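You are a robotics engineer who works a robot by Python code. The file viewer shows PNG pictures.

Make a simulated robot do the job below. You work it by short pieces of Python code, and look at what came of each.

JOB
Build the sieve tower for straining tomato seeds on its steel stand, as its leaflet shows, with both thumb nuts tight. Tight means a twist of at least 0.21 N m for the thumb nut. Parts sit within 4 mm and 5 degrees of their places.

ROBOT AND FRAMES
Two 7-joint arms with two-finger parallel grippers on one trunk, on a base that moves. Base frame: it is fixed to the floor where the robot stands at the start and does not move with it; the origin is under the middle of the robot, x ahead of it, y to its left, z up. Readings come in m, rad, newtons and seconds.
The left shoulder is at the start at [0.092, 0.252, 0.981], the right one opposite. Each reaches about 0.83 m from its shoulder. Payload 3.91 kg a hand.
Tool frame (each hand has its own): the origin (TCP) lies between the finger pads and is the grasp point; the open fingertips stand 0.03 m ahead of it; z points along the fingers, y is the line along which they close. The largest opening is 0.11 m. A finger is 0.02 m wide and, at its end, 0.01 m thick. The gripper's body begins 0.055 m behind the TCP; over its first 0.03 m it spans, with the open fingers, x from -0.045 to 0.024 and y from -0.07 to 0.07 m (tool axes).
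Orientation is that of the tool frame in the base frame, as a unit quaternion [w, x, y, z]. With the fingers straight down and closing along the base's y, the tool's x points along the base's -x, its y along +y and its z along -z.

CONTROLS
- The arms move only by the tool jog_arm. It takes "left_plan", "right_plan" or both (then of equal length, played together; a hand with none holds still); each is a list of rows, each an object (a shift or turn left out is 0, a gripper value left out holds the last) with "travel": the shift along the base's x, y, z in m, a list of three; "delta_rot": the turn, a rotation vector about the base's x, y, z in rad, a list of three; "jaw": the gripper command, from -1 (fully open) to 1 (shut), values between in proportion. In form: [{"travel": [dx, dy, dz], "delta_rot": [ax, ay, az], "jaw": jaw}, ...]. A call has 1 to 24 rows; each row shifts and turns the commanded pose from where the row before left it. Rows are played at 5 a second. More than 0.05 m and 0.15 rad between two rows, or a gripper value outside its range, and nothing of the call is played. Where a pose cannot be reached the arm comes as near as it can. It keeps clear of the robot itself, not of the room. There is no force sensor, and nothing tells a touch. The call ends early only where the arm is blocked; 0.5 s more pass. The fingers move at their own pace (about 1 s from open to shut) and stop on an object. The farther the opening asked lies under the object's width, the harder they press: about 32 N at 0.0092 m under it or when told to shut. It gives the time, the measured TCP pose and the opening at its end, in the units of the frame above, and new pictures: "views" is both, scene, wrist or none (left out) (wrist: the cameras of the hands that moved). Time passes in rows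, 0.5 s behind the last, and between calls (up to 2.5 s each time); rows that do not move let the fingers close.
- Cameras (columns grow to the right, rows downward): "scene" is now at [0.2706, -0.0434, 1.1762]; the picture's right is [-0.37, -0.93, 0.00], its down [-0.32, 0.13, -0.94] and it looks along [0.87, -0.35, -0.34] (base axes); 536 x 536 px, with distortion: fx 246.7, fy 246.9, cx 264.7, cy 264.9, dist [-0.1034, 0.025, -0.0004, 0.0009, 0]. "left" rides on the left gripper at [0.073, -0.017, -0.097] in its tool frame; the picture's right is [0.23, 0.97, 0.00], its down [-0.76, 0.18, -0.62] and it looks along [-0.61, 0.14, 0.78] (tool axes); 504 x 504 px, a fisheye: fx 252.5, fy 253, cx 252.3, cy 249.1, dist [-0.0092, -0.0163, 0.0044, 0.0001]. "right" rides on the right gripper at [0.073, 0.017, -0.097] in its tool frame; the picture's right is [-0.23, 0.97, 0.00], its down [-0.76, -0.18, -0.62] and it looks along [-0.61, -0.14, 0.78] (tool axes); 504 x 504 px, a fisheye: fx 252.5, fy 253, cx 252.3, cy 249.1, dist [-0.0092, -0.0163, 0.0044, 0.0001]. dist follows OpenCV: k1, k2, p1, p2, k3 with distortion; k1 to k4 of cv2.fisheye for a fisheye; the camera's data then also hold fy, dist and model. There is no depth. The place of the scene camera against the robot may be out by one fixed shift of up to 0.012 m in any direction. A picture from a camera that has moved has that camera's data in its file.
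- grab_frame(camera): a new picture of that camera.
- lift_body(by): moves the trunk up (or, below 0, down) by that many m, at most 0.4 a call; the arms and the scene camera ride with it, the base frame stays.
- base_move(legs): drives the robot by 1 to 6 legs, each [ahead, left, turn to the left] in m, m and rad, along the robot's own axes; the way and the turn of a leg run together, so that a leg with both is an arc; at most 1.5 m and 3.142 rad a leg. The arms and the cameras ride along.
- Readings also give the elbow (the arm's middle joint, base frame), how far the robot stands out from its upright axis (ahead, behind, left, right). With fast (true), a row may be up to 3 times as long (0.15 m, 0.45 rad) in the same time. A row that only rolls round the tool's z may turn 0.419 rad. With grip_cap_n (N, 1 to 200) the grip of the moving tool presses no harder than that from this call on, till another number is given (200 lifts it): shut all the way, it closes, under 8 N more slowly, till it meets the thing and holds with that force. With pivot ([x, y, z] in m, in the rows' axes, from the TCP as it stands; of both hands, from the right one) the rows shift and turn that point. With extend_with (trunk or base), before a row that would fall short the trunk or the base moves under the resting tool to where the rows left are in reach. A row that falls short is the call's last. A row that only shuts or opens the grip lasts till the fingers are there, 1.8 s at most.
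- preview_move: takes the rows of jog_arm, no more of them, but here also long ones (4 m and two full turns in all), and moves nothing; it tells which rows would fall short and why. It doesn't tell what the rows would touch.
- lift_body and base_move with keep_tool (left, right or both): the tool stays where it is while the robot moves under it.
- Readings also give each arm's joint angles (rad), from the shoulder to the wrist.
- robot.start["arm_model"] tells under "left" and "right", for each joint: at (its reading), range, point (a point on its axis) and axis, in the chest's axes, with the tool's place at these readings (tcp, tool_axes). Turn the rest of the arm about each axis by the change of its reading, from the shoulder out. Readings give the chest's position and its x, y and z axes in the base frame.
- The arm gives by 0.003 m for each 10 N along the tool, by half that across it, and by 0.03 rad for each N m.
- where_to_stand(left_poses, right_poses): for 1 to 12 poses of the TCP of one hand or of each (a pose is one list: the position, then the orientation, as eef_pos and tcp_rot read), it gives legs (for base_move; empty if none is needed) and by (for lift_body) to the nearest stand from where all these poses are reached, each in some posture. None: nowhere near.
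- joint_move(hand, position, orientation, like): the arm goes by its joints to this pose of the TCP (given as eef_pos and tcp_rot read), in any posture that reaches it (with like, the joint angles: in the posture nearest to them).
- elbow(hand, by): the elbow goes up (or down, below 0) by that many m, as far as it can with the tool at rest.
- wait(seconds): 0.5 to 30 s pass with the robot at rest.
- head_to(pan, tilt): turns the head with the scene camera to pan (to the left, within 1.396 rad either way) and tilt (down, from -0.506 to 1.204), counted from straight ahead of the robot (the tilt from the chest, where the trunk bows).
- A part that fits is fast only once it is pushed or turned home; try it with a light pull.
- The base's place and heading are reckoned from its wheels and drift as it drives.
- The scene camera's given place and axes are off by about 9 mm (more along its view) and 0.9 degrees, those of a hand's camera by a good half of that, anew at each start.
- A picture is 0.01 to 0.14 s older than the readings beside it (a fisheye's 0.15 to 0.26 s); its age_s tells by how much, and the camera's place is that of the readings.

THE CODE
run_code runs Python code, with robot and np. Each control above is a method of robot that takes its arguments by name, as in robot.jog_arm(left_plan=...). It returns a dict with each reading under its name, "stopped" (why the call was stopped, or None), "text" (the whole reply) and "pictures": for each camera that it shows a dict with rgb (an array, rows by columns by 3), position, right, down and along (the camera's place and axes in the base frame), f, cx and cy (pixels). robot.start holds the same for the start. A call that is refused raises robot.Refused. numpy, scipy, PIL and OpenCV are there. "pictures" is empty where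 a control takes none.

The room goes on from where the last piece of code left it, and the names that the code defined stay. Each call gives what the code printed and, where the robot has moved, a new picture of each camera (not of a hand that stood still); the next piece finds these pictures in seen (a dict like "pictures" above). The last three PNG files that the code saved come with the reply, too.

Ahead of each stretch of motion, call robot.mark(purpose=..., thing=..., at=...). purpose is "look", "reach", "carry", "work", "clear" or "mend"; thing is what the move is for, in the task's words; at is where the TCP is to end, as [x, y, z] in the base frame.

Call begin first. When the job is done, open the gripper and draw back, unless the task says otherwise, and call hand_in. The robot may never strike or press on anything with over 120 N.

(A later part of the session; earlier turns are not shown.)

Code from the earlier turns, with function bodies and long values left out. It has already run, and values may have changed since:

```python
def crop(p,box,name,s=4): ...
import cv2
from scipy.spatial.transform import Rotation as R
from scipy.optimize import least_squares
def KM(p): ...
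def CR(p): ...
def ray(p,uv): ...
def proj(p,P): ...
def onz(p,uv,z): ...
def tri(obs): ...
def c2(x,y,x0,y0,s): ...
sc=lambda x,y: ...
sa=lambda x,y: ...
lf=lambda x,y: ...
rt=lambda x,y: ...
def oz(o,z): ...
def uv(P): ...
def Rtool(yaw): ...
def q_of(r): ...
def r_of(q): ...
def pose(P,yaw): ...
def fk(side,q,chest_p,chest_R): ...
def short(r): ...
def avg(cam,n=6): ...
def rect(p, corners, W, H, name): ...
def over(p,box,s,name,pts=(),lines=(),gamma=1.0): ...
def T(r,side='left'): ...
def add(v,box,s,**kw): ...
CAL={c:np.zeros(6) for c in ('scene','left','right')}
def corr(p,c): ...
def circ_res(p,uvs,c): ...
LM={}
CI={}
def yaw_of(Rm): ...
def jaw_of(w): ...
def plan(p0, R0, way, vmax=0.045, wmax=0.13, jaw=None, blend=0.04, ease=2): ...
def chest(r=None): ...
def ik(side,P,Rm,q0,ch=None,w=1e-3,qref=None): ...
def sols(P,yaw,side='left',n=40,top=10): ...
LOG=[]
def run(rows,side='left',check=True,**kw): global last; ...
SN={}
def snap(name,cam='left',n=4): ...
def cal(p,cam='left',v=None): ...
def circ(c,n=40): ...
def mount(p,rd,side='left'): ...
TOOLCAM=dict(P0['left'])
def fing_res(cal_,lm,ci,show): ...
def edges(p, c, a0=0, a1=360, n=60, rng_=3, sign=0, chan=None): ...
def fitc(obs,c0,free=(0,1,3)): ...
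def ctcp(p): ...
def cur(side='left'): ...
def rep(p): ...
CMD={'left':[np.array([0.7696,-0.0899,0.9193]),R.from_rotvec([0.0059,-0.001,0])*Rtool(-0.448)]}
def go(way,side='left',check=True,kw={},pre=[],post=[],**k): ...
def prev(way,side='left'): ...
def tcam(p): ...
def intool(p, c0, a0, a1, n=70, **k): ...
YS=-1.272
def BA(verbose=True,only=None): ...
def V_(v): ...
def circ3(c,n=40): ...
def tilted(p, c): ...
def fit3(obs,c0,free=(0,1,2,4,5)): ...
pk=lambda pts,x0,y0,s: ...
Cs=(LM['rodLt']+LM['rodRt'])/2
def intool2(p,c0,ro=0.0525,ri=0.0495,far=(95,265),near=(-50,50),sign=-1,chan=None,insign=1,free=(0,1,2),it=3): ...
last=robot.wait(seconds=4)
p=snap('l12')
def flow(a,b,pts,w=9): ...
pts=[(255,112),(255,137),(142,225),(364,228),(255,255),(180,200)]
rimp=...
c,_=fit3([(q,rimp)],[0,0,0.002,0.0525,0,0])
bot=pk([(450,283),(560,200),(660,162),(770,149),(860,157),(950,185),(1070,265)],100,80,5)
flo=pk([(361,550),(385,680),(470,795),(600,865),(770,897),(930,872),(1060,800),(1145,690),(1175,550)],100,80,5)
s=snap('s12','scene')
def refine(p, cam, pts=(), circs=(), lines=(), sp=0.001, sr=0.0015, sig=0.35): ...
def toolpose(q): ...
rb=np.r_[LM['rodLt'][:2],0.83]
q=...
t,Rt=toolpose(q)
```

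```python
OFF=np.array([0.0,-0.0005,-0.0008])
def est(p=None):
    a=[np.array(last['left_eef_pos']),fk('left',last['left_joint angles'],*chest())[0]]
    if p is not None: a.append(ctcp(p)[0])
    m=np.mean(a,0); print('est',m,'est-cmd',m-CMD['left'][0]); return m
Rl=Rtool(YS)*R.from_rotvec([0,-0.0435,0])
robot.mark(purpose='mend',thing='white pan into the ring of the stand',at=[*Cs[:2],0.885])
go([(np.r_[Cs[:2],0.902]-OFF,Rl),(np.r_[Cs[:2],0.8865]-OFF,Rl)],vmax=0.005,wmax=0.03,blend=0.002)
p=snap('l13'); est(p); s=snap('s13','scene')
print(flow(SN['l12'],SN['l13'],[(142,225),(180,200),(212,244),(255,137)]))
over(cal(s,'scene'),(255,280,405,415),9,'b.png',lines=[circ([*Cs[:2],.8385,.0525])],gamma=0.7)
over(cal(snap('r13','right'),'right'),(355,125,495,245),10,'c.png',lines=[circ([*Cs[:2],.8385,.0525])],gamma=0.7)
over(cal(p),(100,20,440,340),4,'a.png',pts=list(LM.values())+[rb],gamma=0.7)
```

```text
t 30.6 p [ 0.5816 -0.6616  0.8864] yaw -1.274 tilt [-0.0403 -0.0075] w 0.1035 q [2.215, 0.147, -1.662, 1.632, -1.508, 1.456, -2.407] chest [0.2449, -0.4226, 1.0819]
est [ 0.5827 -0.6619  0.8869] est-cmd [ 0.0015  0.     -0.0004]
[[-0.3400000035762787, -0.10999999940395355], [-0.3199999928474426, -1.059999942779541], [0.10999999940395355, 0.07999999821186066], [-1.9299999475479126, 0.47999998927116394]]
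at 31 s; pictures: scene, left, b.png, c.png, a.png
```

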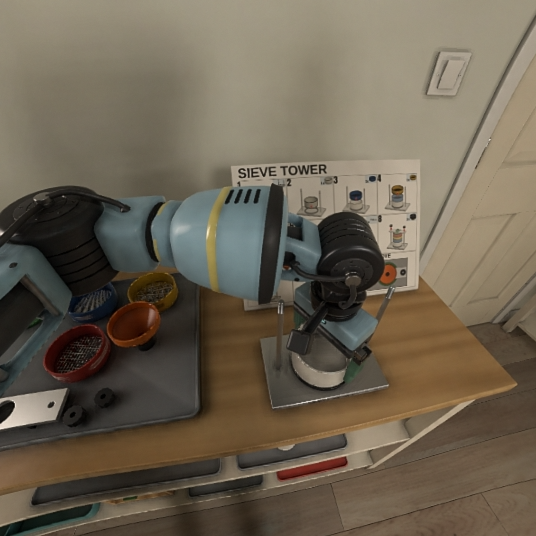

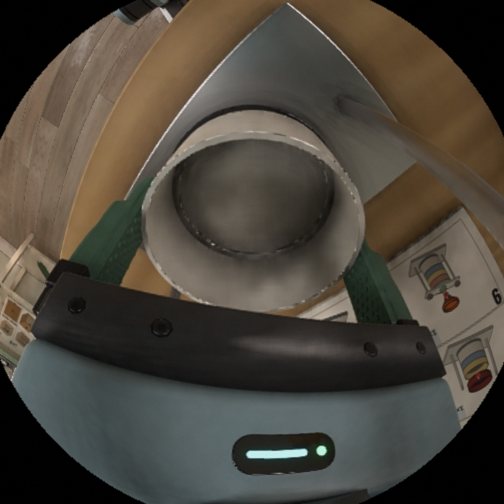

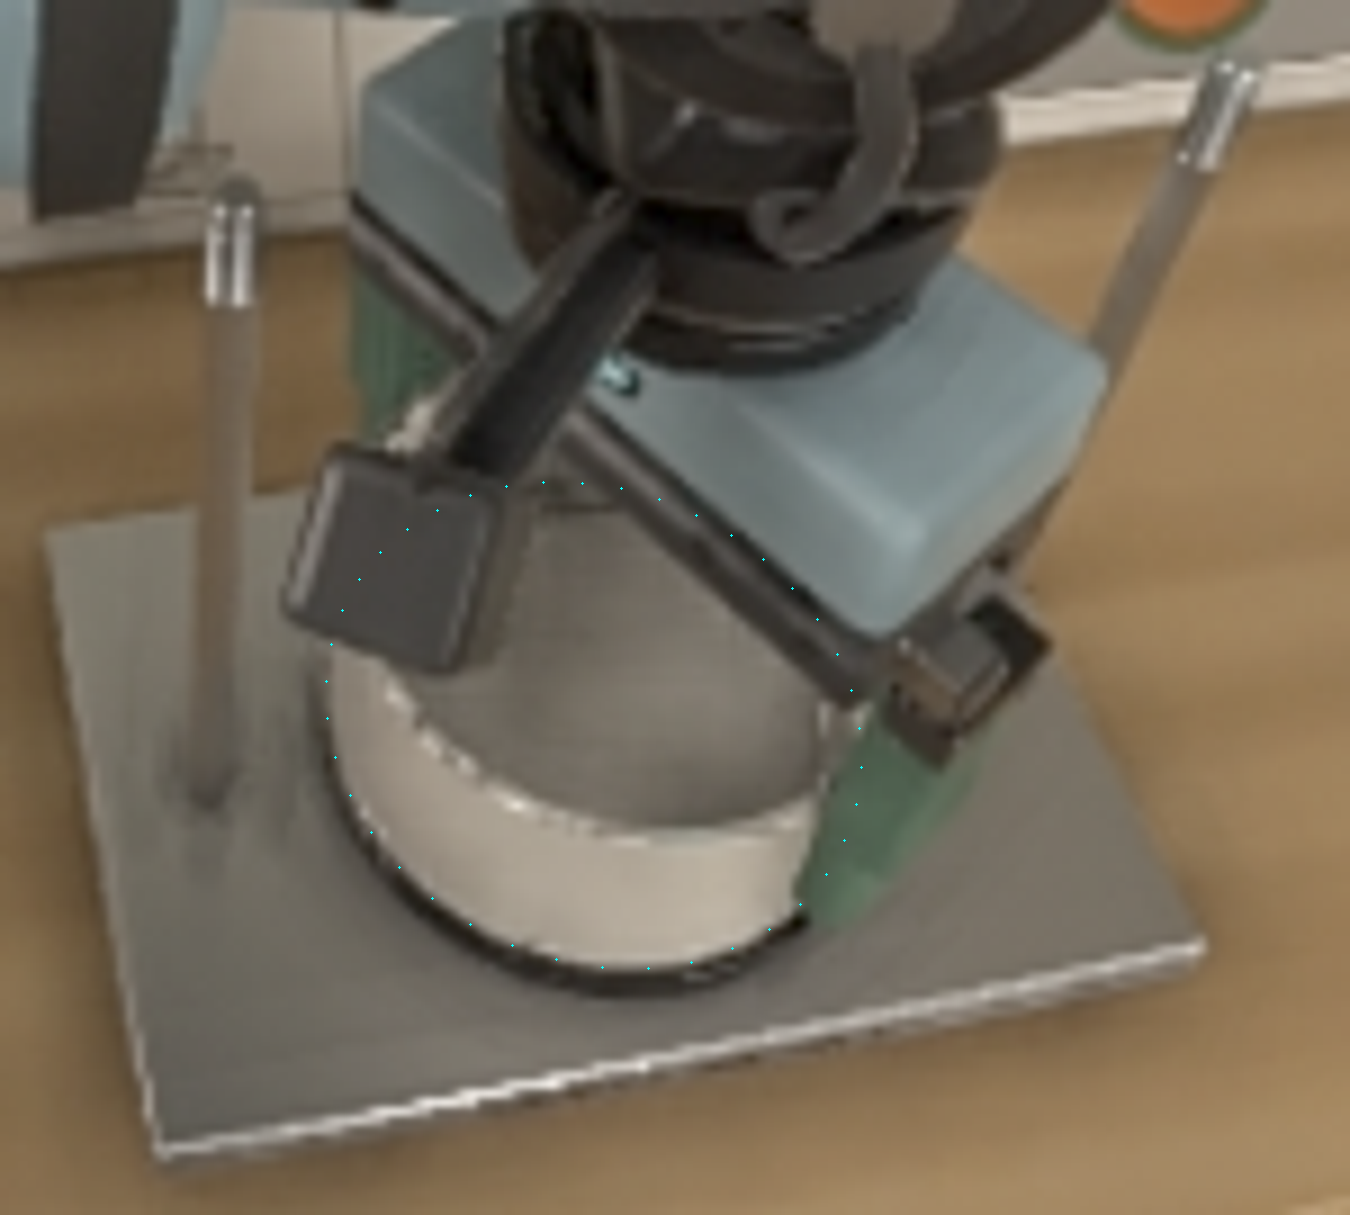

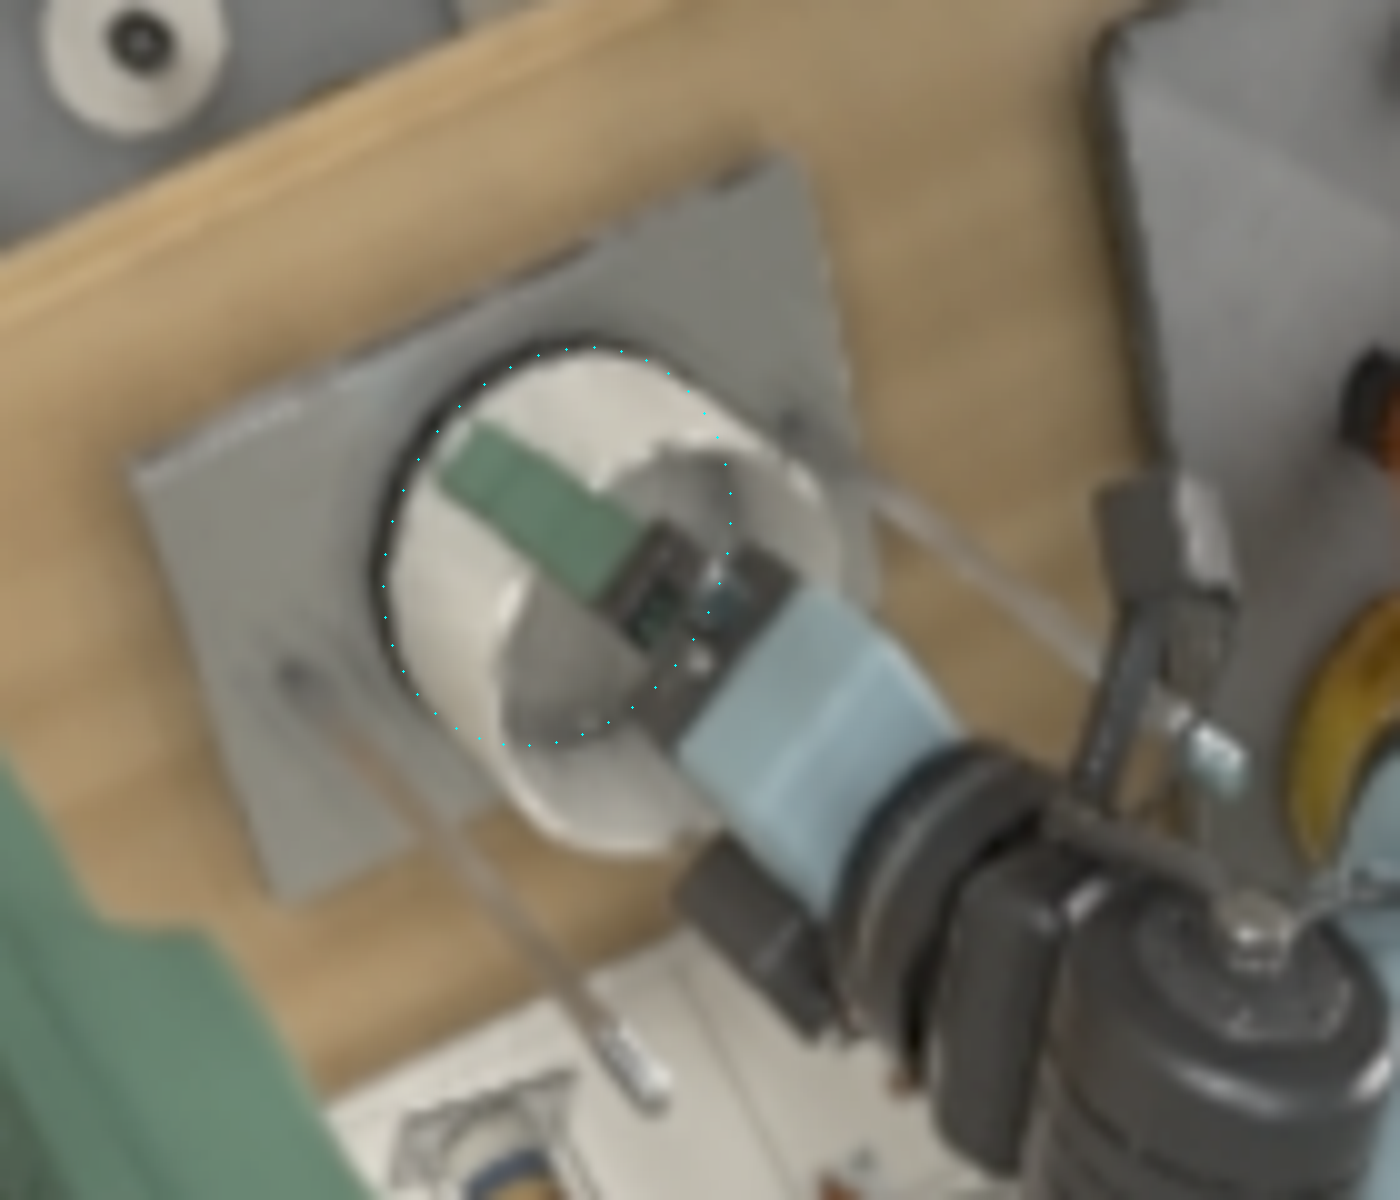

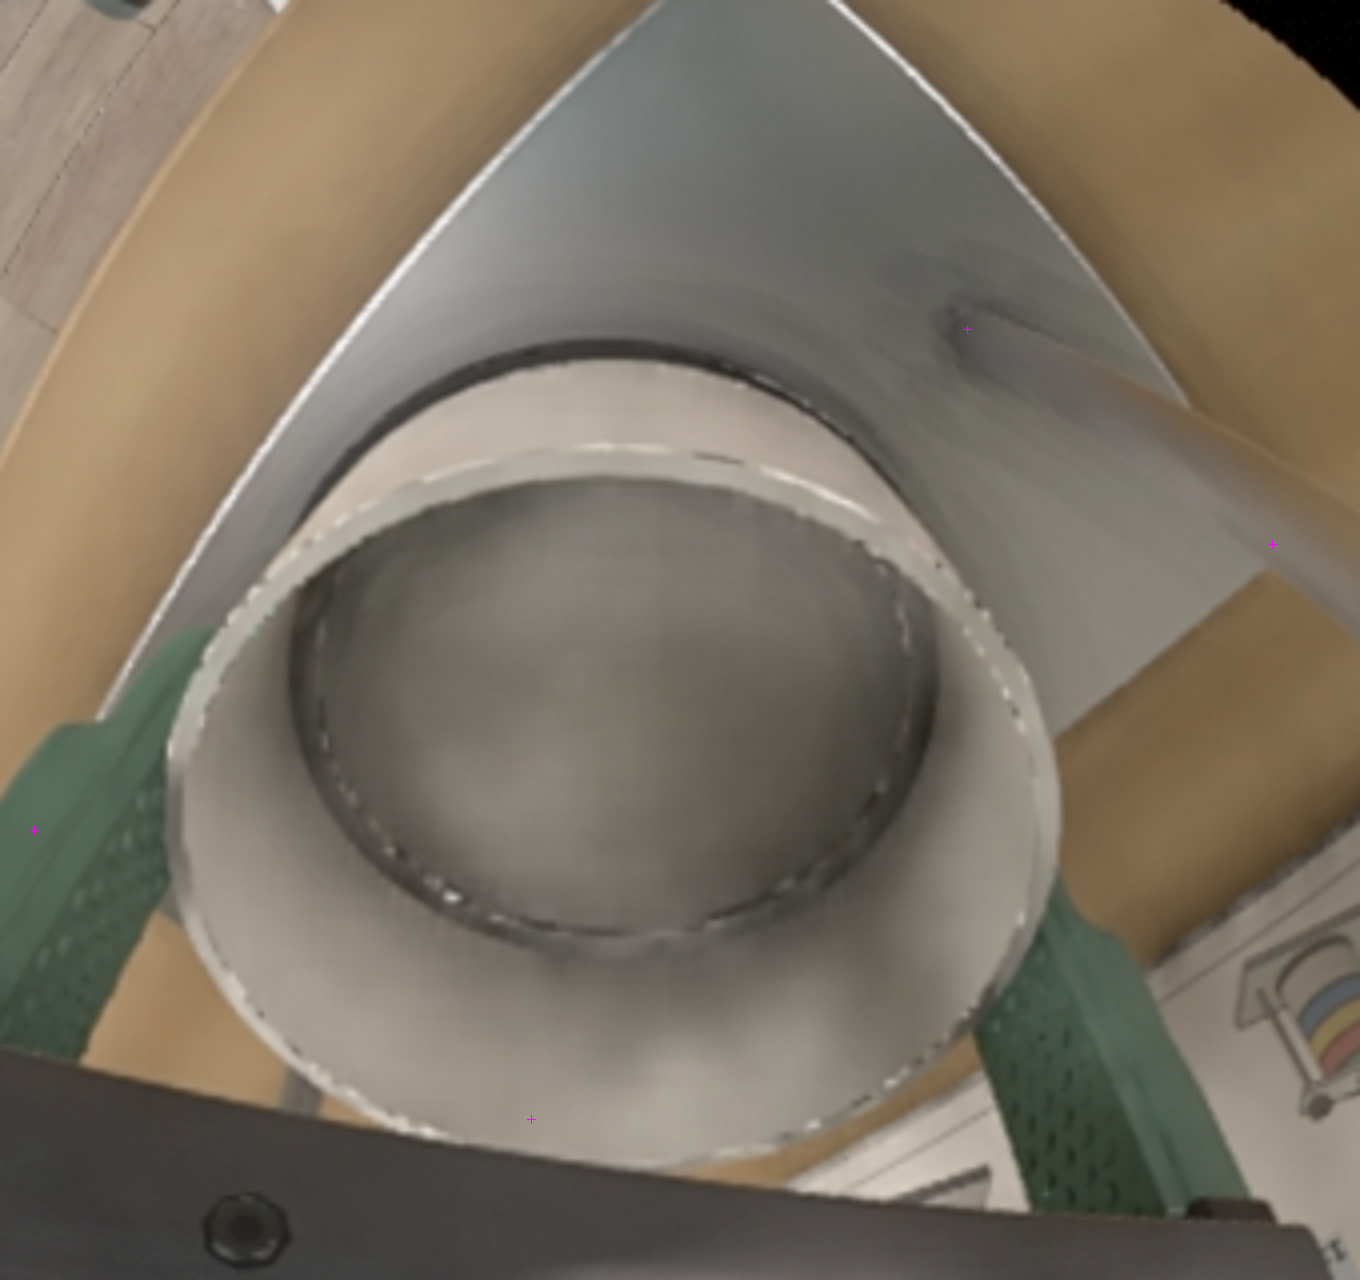

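```python
go([(CMD['left'][0]+[0,0,-0.004],Rl)],vmax=0.003)
p=snap('l14'); est(p)
pts=[(288,6),(345,103),(415,165),(212,244),(142,225),(255,110),(255,106)]
print(flow(SN['l13'],SN['l14'],pts,w=5))
print(proj(cal(SN['l13']),np.array([LM['stFL'],LM['stFL']+[0,0,.004]])))
```

```text
t 31.5 p [ 0.5816 -0.6617  0.8862] yaw -1.274 tilt [-0.0403 -0.0075] w 0.1035 q [2.222, 0.145, -1.669, 1.63, -1.501, 1.45, -2.41] chest [0.2444, -0.4226, 1.082]
est [ 0.5826 -0.6621  0.8871] est-cmd [ 0.0013 -0.0002  0.0038]
[[0.8500000238418579, 0.23000000417232513], [3.7100000381469727, 1.7599999904632568], [1.3799999952316284, -0.44999998807907104], [0.029999999329447746, 0.009999999776482582], [0.5299999713897705, -0.5099999904632568], [-5.829999923706055, 0.1899999976158142], [-5.420000076293945, 0.11999999731779099]]
[[284.0485   0.8455]
 [284.8493  -0.8893]]
at 32 s; pictures: scene
```

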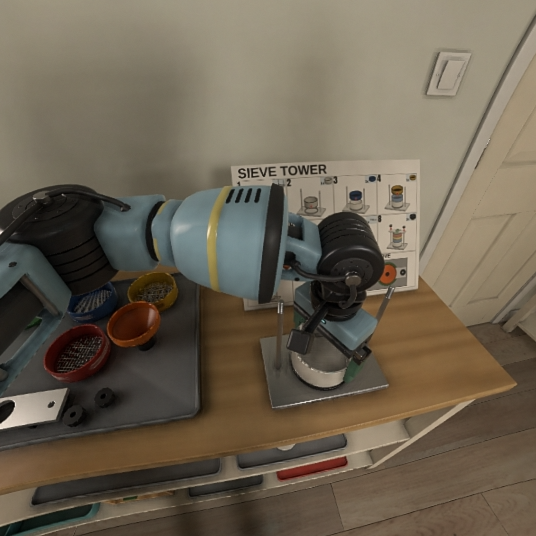

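```python
print(uv(onz(V_('s3'),[(100,256.5),(200,245)],0.82)[0]))
robot.mark(purpose='clear',thing='white pan',at=[*Cs[:2],1.07])
go([(CMD['left'][0]+[0,0,0.0035],Rl)],jaw=-1.0,post=[{}])
B=CI['blue']; YB=-0.9
robot.mark(purpose='reach',thing='blue sieve',at=[*B[:2],0.863])
go([([*Cs[:2],1.085],Rtool(YS)),([0.68,-0.46,1.075],Rtool(-1.1)),([*B[:2],0.97],Rtool(YB)),(np.r_[B[:2],0.901]-OFF,Rtool(YB))],blend=0.03,vmax=0.04,post=[{}])
p=snap('l15'); est(p); s=snap('s15','scene')
over(tcam(p),(0,0,504,380),3,'a.png',lines=[circ([0,0,0.042,0.0525])],gamma=0.7)
over(cal(s,'scene'),(255,280,405,415),9,'b.png',lines=[circ([*Cs[:2],.888,.0525])],gamma=0.7)
```

```text
[ 1.1128 -0.0269  0.82  ]
t 32.3 p [ 0.5824 -0.6608  0.8865] yaw -1.272 tilt [-0.0403 -0.0175] w 0.11 q [2.222, 0.145, -1.672, 1.635, -1.51, 1.449, -2.402] chest [0.2448, -0.4226, 1.0819]
PREVIEW left hand would fall short: row 19, 20 (row 19: joint 7 at its end (1 is at the shoulder); short by 0.035 m and 0.017 rad; another posture of the arm reaches the last pose; with extend_with the robot looks for a place from which the rows are in reach)
Traceback (most recent call last):
  File "code33", line 7, in <module>
    go([([*Cs[:2],1.085],Rtool(YS)),([0.68,-0.46,1.075],Rtool(-1.1)),([*B[:2],0.97],Rtool(YB)),(np.r_[B[:2],0.901]-OFF,Rtool(YB))],blend=0.03,vmax=0.04,post=[{}])
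    ~~^^^^^^^^^^^^^^^^^^^^^^^^^^^^^^^^^^^^^^^^^^^^^^^^^^^^^^^^^^^^^^^^^^^^^^^^^^^^^^^^^^^^^^^^^^^^^^^^^^^^^^^^^^^^^^^^^^^^^^^^^^^^^^^^^^^^^^^^^^^^^^^^^^^^^^^^^^^^
  File "code22", line 5, in go
    r=run(rows,side,check,**kw); CMD[side]=[np.array(way[-1][0],float),way[-1][1]]; return r
  File "code17", line 9, in run
    if 'every row' not in t_: print('PREVIEW',t_); raise RuntimeError('not reachable')
                                                   ^^^^^^^^^^^^^^^^^^^^^^^^^^^^^^^^^^^
RuntimeError: not reachable
at 32 s; pictures: scene, left
```

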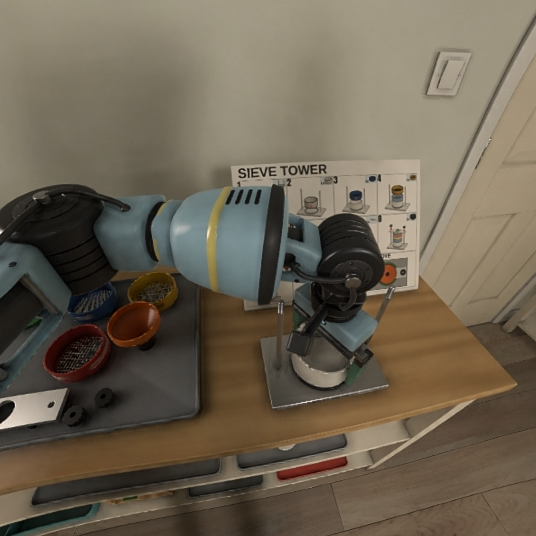

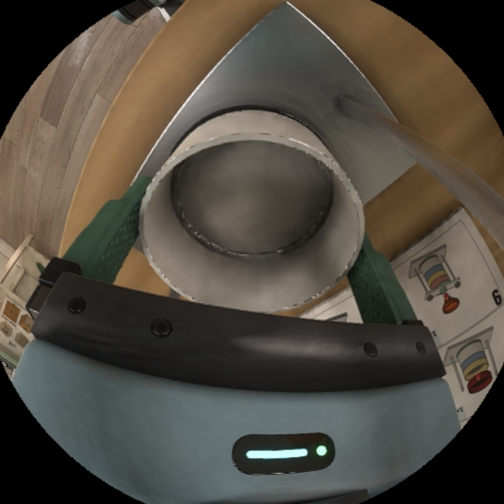

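```python
YB=-0.45
way=[([*Cs[:2],1.085],Rtool(YS)),([0.68,-0.46,1.075],Rtool(-0.9)),([*B[:2],0.97],Rtool(YB)),(np.r_[B[:2],0.901]-OFF,Rtool(YB))]
print(len(plan(*CMD['left'],way,blend=0.03,vmax=0.042)))
go(way,blend=0.03,vmax=0.042,post=[{}])
p=snap('l15'); est(p); s=snap('s15','scene')
over(tcam(p),(0,0,504,380),3,'a.png',lines=[circ([0,0,0.042,0.0525])],gamma=0.7)
over(cal(s,'scene'),(255,280,405,415),9,'b.png',lines=[circ([*Cs[:2],.888,.0525])],gamma=0.7)
```

```text
21
t 37.1 p [ 0.8724 -0.2473  0.9023] yaw -0.454 tilt [ 0.0019 -0.0005] w 0.11 q [2.199, 1.222, -1.625, 1.604, -1.546, 1.59, -2.686] chest [0.2436, -0.4212, 1.086]
est [ 0.8731 -0.246   0.9022] est-cmd [0.0011 0.0015 0.0004]
at 37 s; pictures: scene, left, a.png, b.png
```

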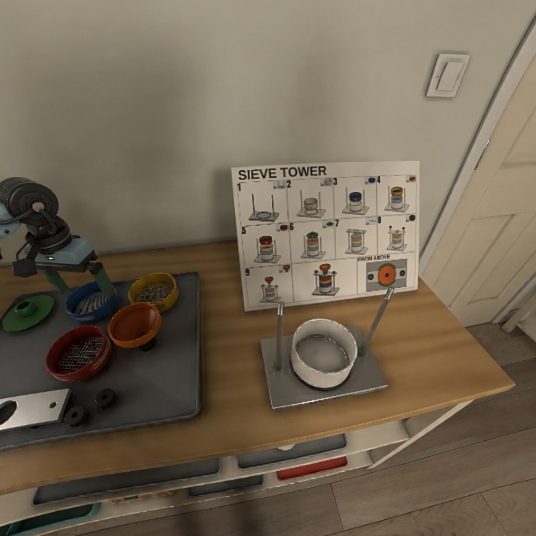

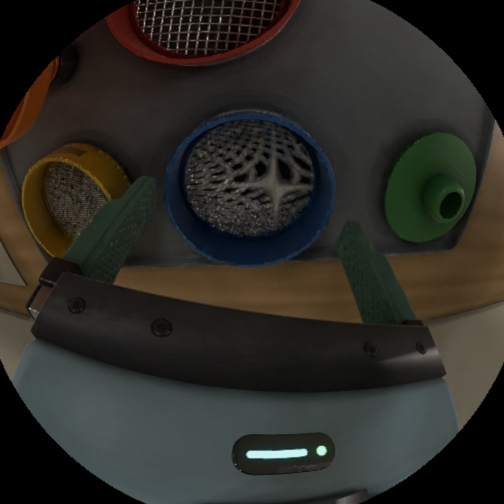

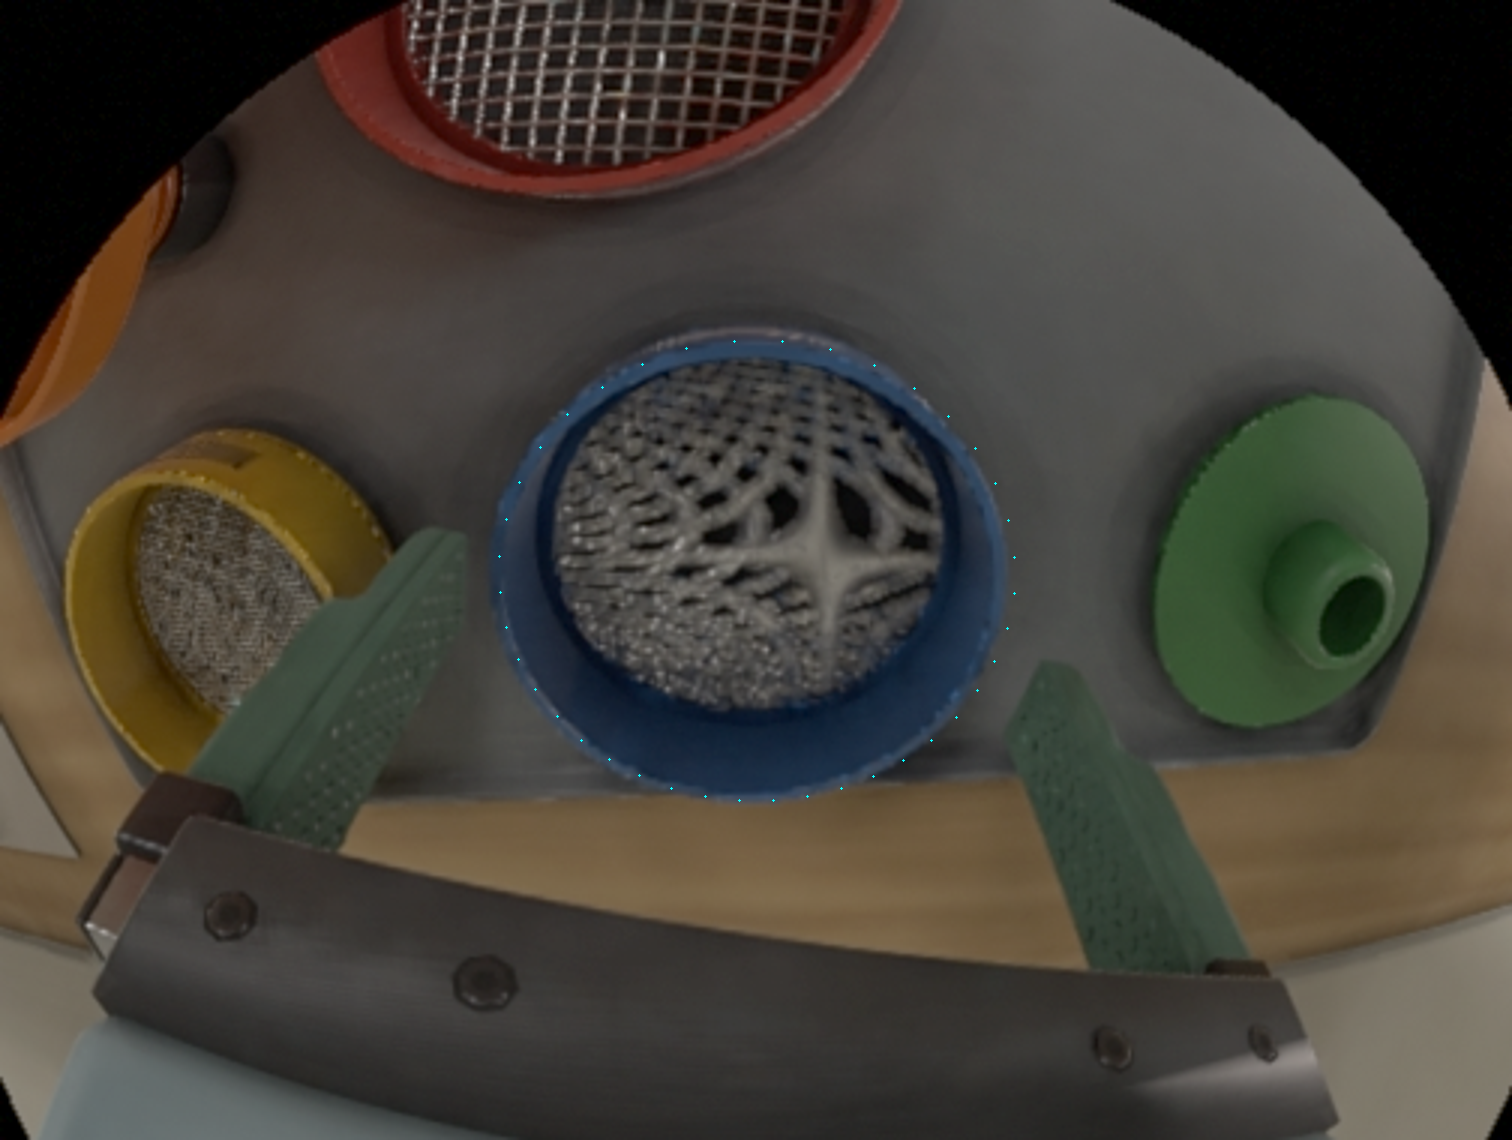

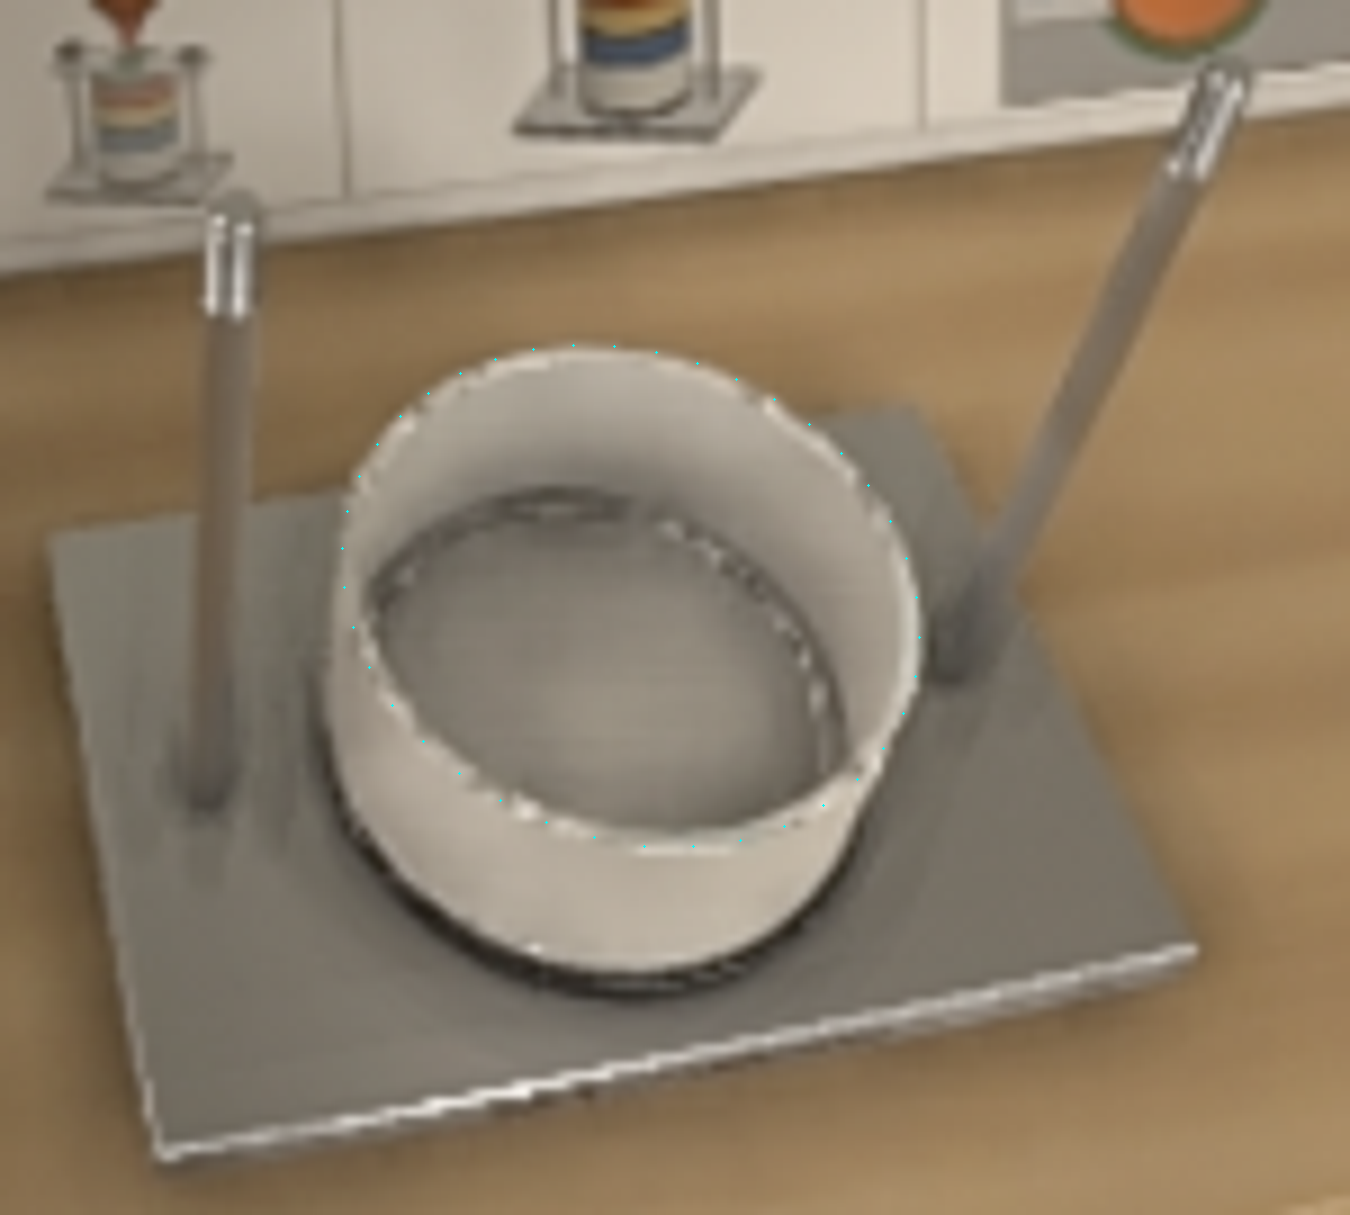

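```python
chB=[-1,0,1.]
c,rms=intool2(SN['l15'],[0,-0.0015,0.043],chan=chB,far=(70,290),near=(-40,40)); print(c,rms, intool2(SN['l15'],[0,-0.0015,0.043],chan=chB,far=(70,290),near=(-40,40),free=(0,1,2,4,5)))
assert rms<0.6 and abs(c[2]-0.0435)<0.003
Rc=CMD['left'][1]; tgt=CMD['left'][0]+Rc.apply([c[0],c[1],c[2]-0.004]); print(tgt)
go([(tgt,Rc)],vmax=0.016,post=[{}])
run([{'jaw':1.0}]); p=snap('l16'); est(p)
c=intool2(p,[0,0,.004],chan=chB,far=(70,250),near=(-40,40),free=(0,1,2,4,5)); print(c)
over(tcam(p),(100,80,400,340),5,'a.png',lines=[circ3(c[0])],gamma=0.6)
```

```text
[-0.0007 -0.002   0.0415  0.0525  0.      0.    ] 0.35 (array([-0.0007, -0.0018,  0.0416,  0.0525,  0.0091, -0.0029]), 0.33)
[ 0.8718 -0.2496  0.8643]
t 38.4 p [ 0.8723 -0.2479  0.8646] yaw -0.454 tilt [ 0.0019 -0.0005] w 0.11 q [2.126, 1.216, -1.641, 1.602, -1.573, 1.508, -2.679] chest [0.2437, -0.4211, 1.086]
t 39.4 p [ 0.8722 -0.248   0.8648] yaw -0.454 tilt [ 0.0019 -0.0005] w 0.1042 q [2.126, 1.216, -1.639, 1.602, -1.573, 1.506, -2.681] chest [0.2436, -0.4211, 1.086]
est [ 0.8729 -0.248   0.8653] est-cmd [0.0011 0.0016 0.001 ]
(array([-0.    ,  0.0002,  0.0042,  0.0525,  0.0068,  0.0021]), 0.34)
at 39 s; pictures: scene, left, a.png
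```

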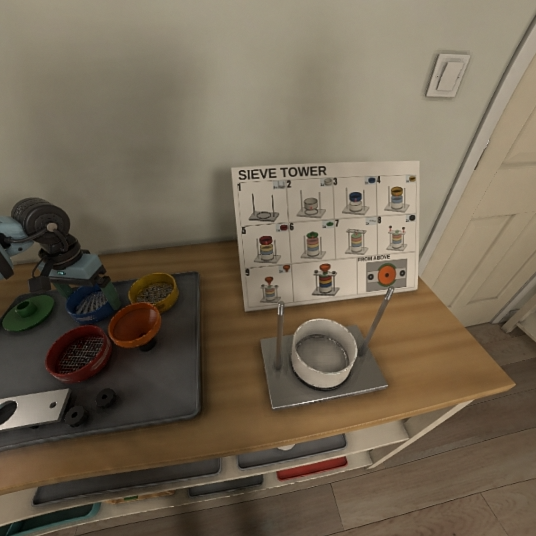

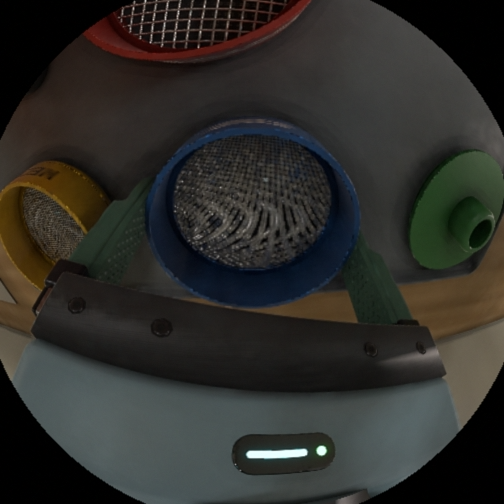

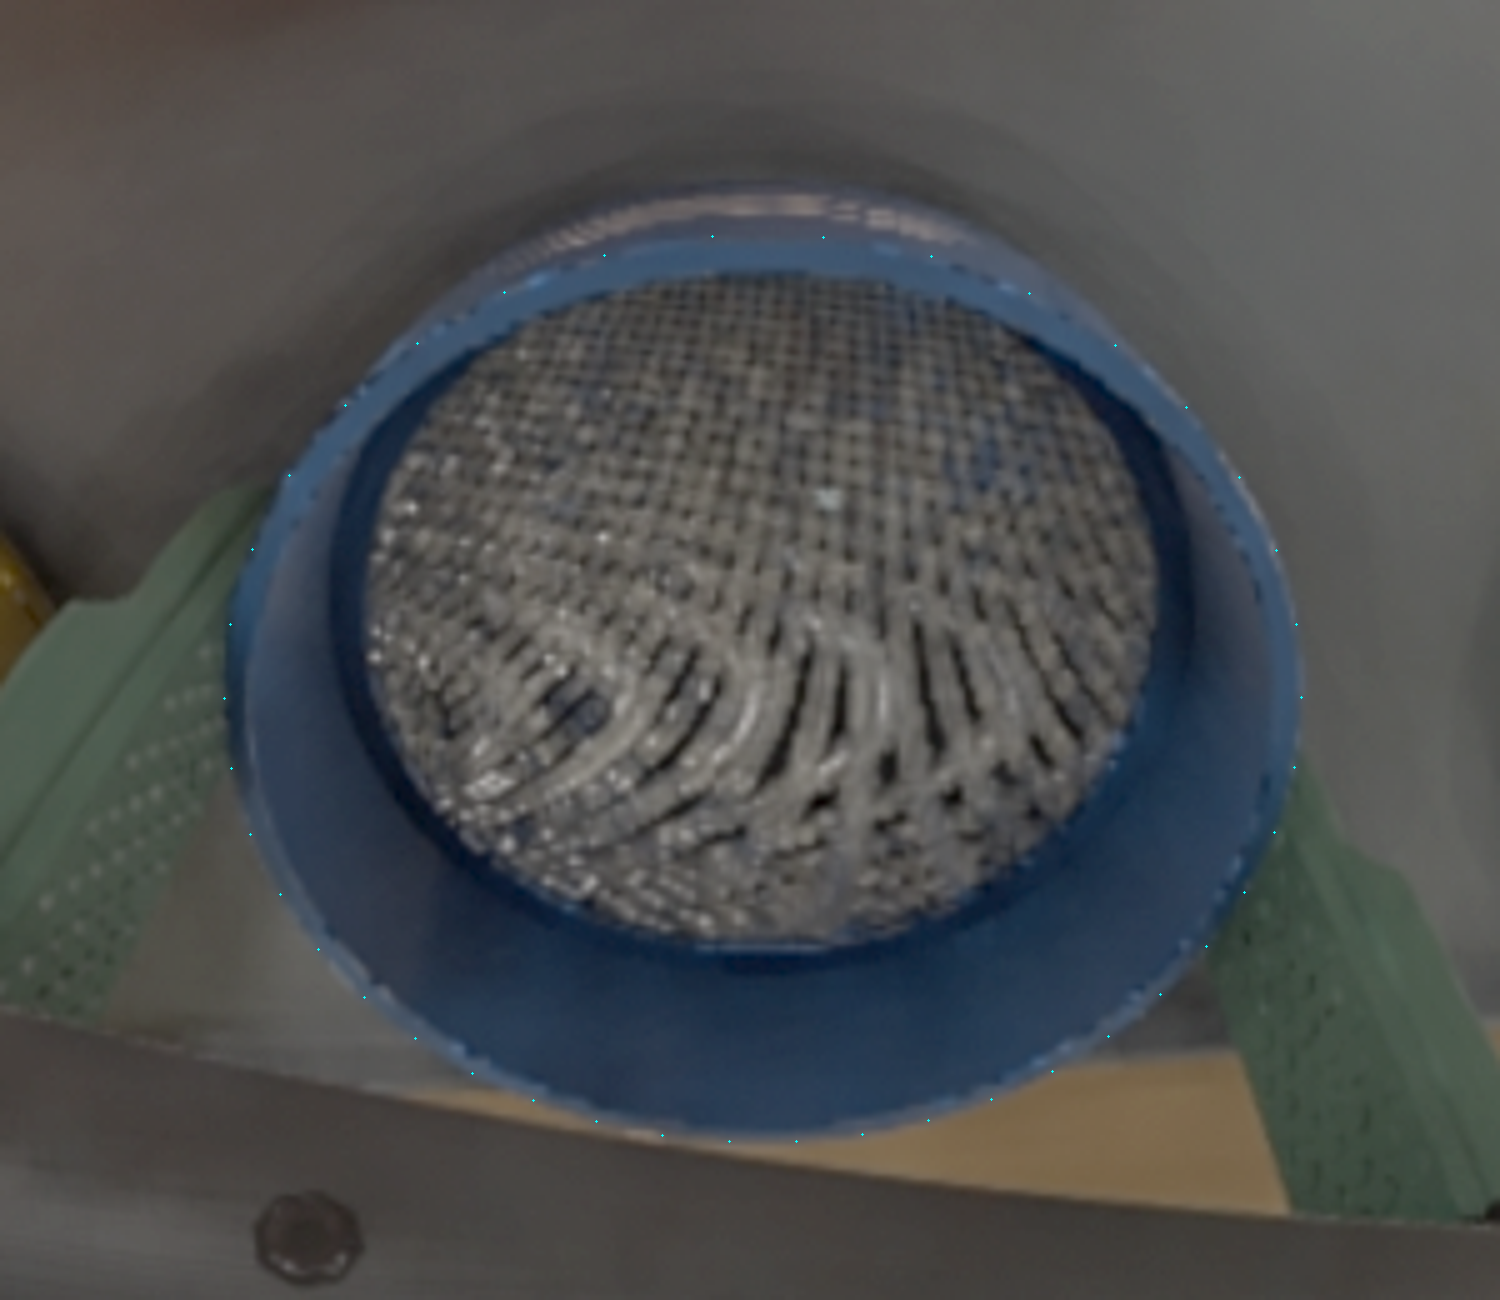

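```python
robot.mark(purpose='carry',thing='blue sieve',at=[*Cs[:2],0.923])
OFF=np.array([0.0008,0.0,-0.0003])
p0=CMD['left'][0]
way=[([*p0[:2],0.975],Rtool(YB)),([0.66,-0.47,1.11],Rtool(-0.95)),(np.r_[Cs[:2],1.10]-OFF,Rtool(YS))]
print(len(plan(*CMD['left'],way,blend=0.05,vmax=0.033,ease=3)))
go(way,blend=0.05,vmax=0.033,ease=3)
p=snap('l17'); est(p)
c=intool2(p,[0,0,.004],chan=chB,far=(70,250),near=(-40,40),free=(0,1,2,4,5)); print(c)
over(cal(p),(60,20,440,340),4,'a.png',pts=list(LM.values())+[rb],lines=[circ([*Cs[:2],.888,.0525])],gamma=0.7)
```

```text
23
t 44.5 p [ 0.5809 -0.6629  1.1007] yaw -1.274 tilt [-0.002  0.004] w 0.1042 q [2.532, 0.07, -1.438, 1.351, -1.196, 1.803, -2.534] chest [0.244, -0.4218, 1.0819]
est [ 0.5815 -0.6629  1.1003] est-cmd [ 0.0011 -0.0004 -0.    ]
(array([-0.0001, -0.0001,  0.0044,  0.0525,  0.0041,  0.0028]), 0.38)
at 44 s; pictures: scene, left, a.png
```

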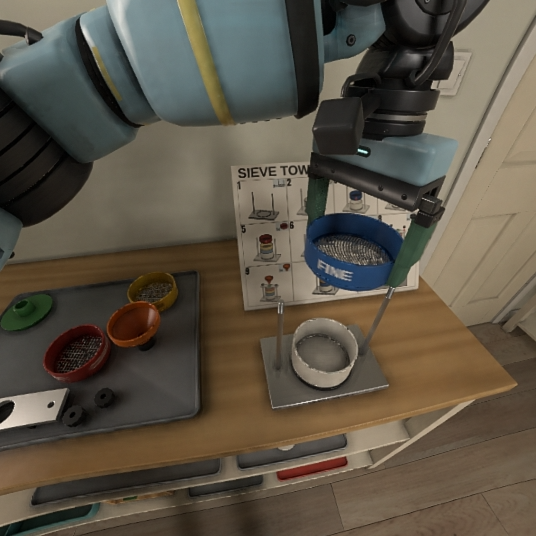

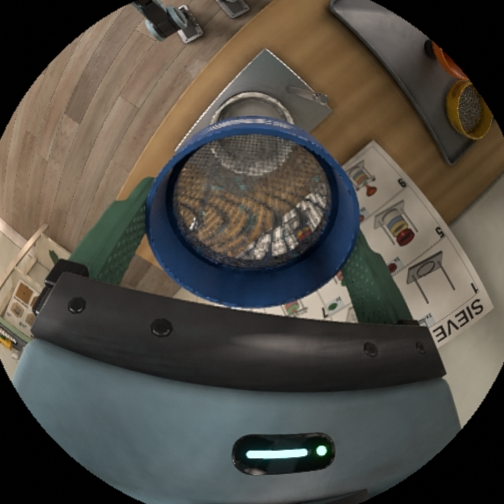

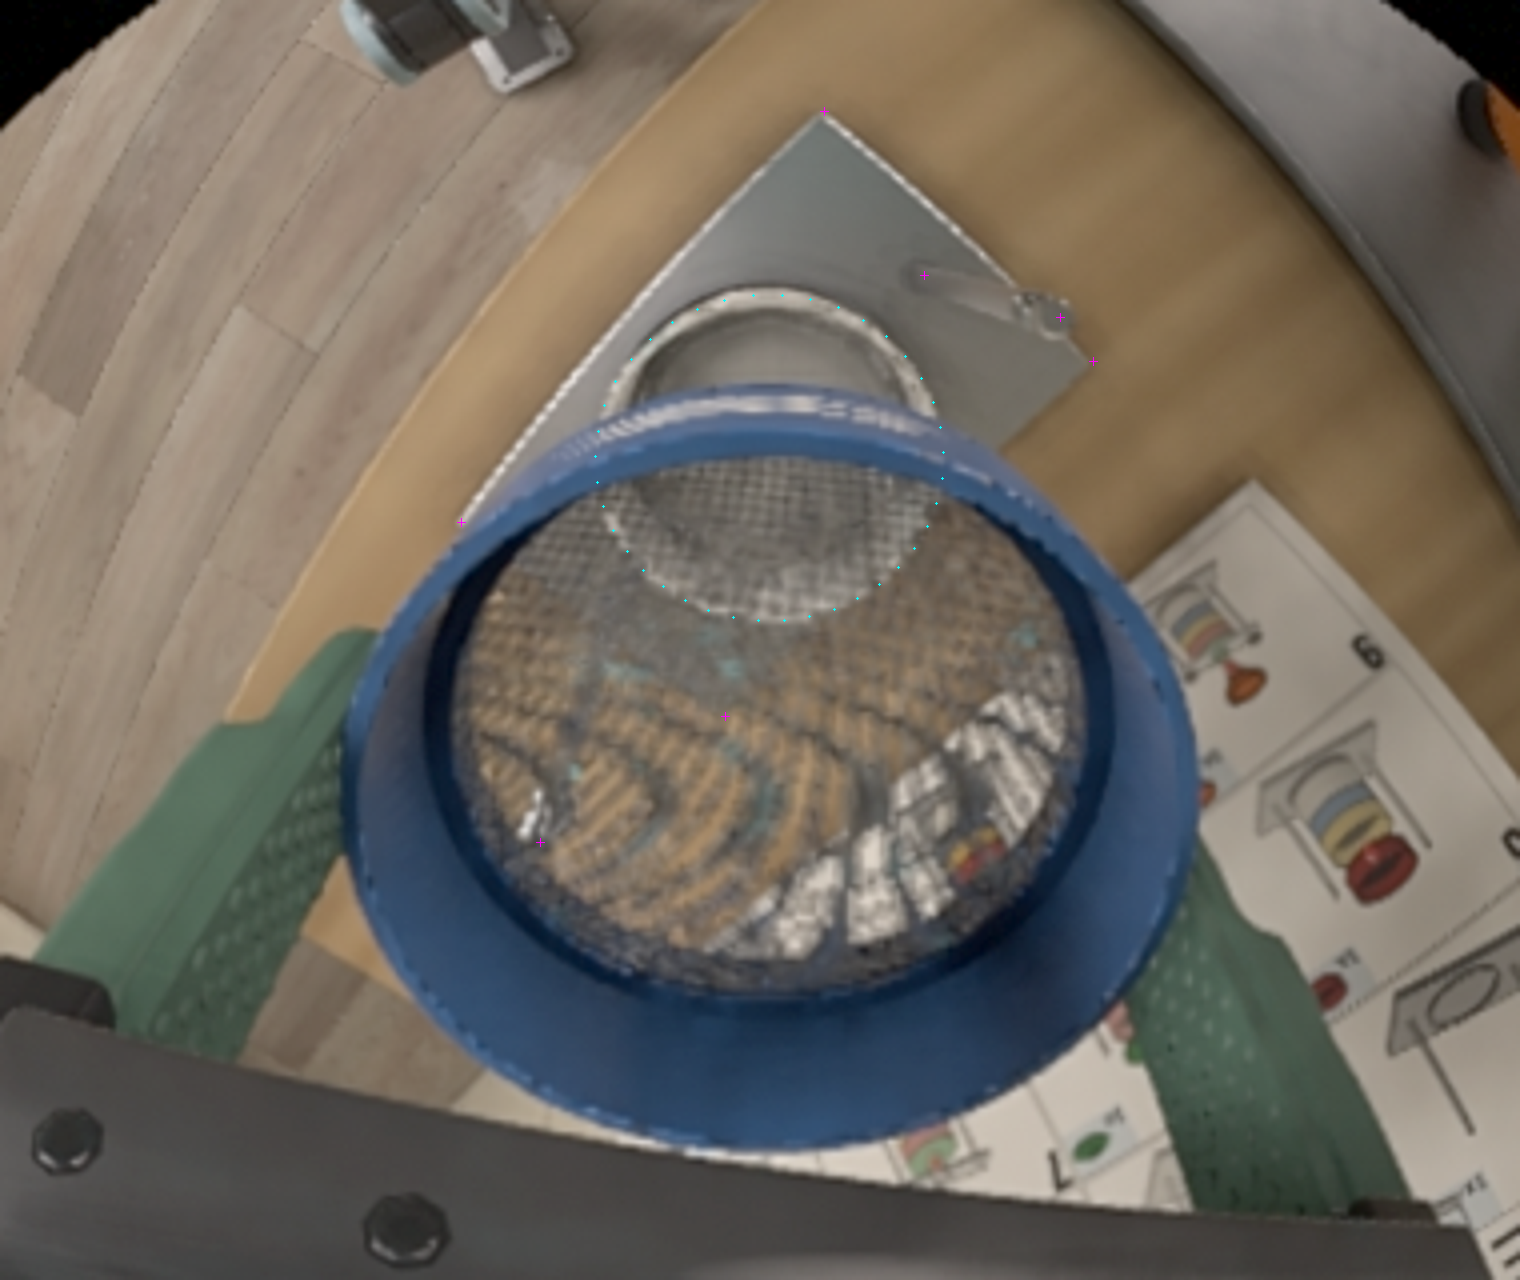

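```python
def down(z_slow,z_end,xy=None,Rr=None,vs=0.004,v=0.035):
    p0,R0=CMD['left']; Rr=Rr or R0; xy=p0[:2] if xy is None else np.array(xy)
    a=np.r_[xy,z_slow]; rows=plan(p0,R0,[(a,Rr)],vmax=v); n=int(np.ceil((z_slow-z_end)/vs-1e-9))
    rows+=[{'travel':[0,0,float((z_end-z_slow)/n)]} for _ in range(n)]
    run(rows); CMD['left']=[np.r_[xy,z_end],Rr]
down(0.940,0.9235)
p=snap('l18'); est(p); s=snap('s18','scene')
c=intool2(p,[0,0,.004],chan=chB,far=(70,250),near=(-40,40),free=(0,1,2,4,5)); print(c)
over(cal(s,'scene'),(255,280,405,415),9,'b.png',gamma=0.7)
over(cal(snap('r18','right'),'right'),(355,125,495,245),8,'c.png',gamma=0.7)
over(cal(p),(100,20,440,340),3,'a.png',pts=list(LM.values())+[rb],gamma=0.7)
```

```text
t 47.2 p [ 0.5801 -0.6622  0.9241] yaw -1.274 tilt [-0.0004  0.0028] w 0.1042 q [2.264, 0.126, -1.63, 1.588, -1.426, 1.527, -2.429] chest [0.2442, -0.4211, 1.0873]
est [ 0.5808 -0.6614  0.9239] est-cmd [0.0004 0.001  0.0004]
(array([0.    , 0.0001, 0.0042, 0.0525, 0.0075, 0.0043]), 0.33)
at 47 s; pictures: scene, left, b.png, c.png, a.png
```

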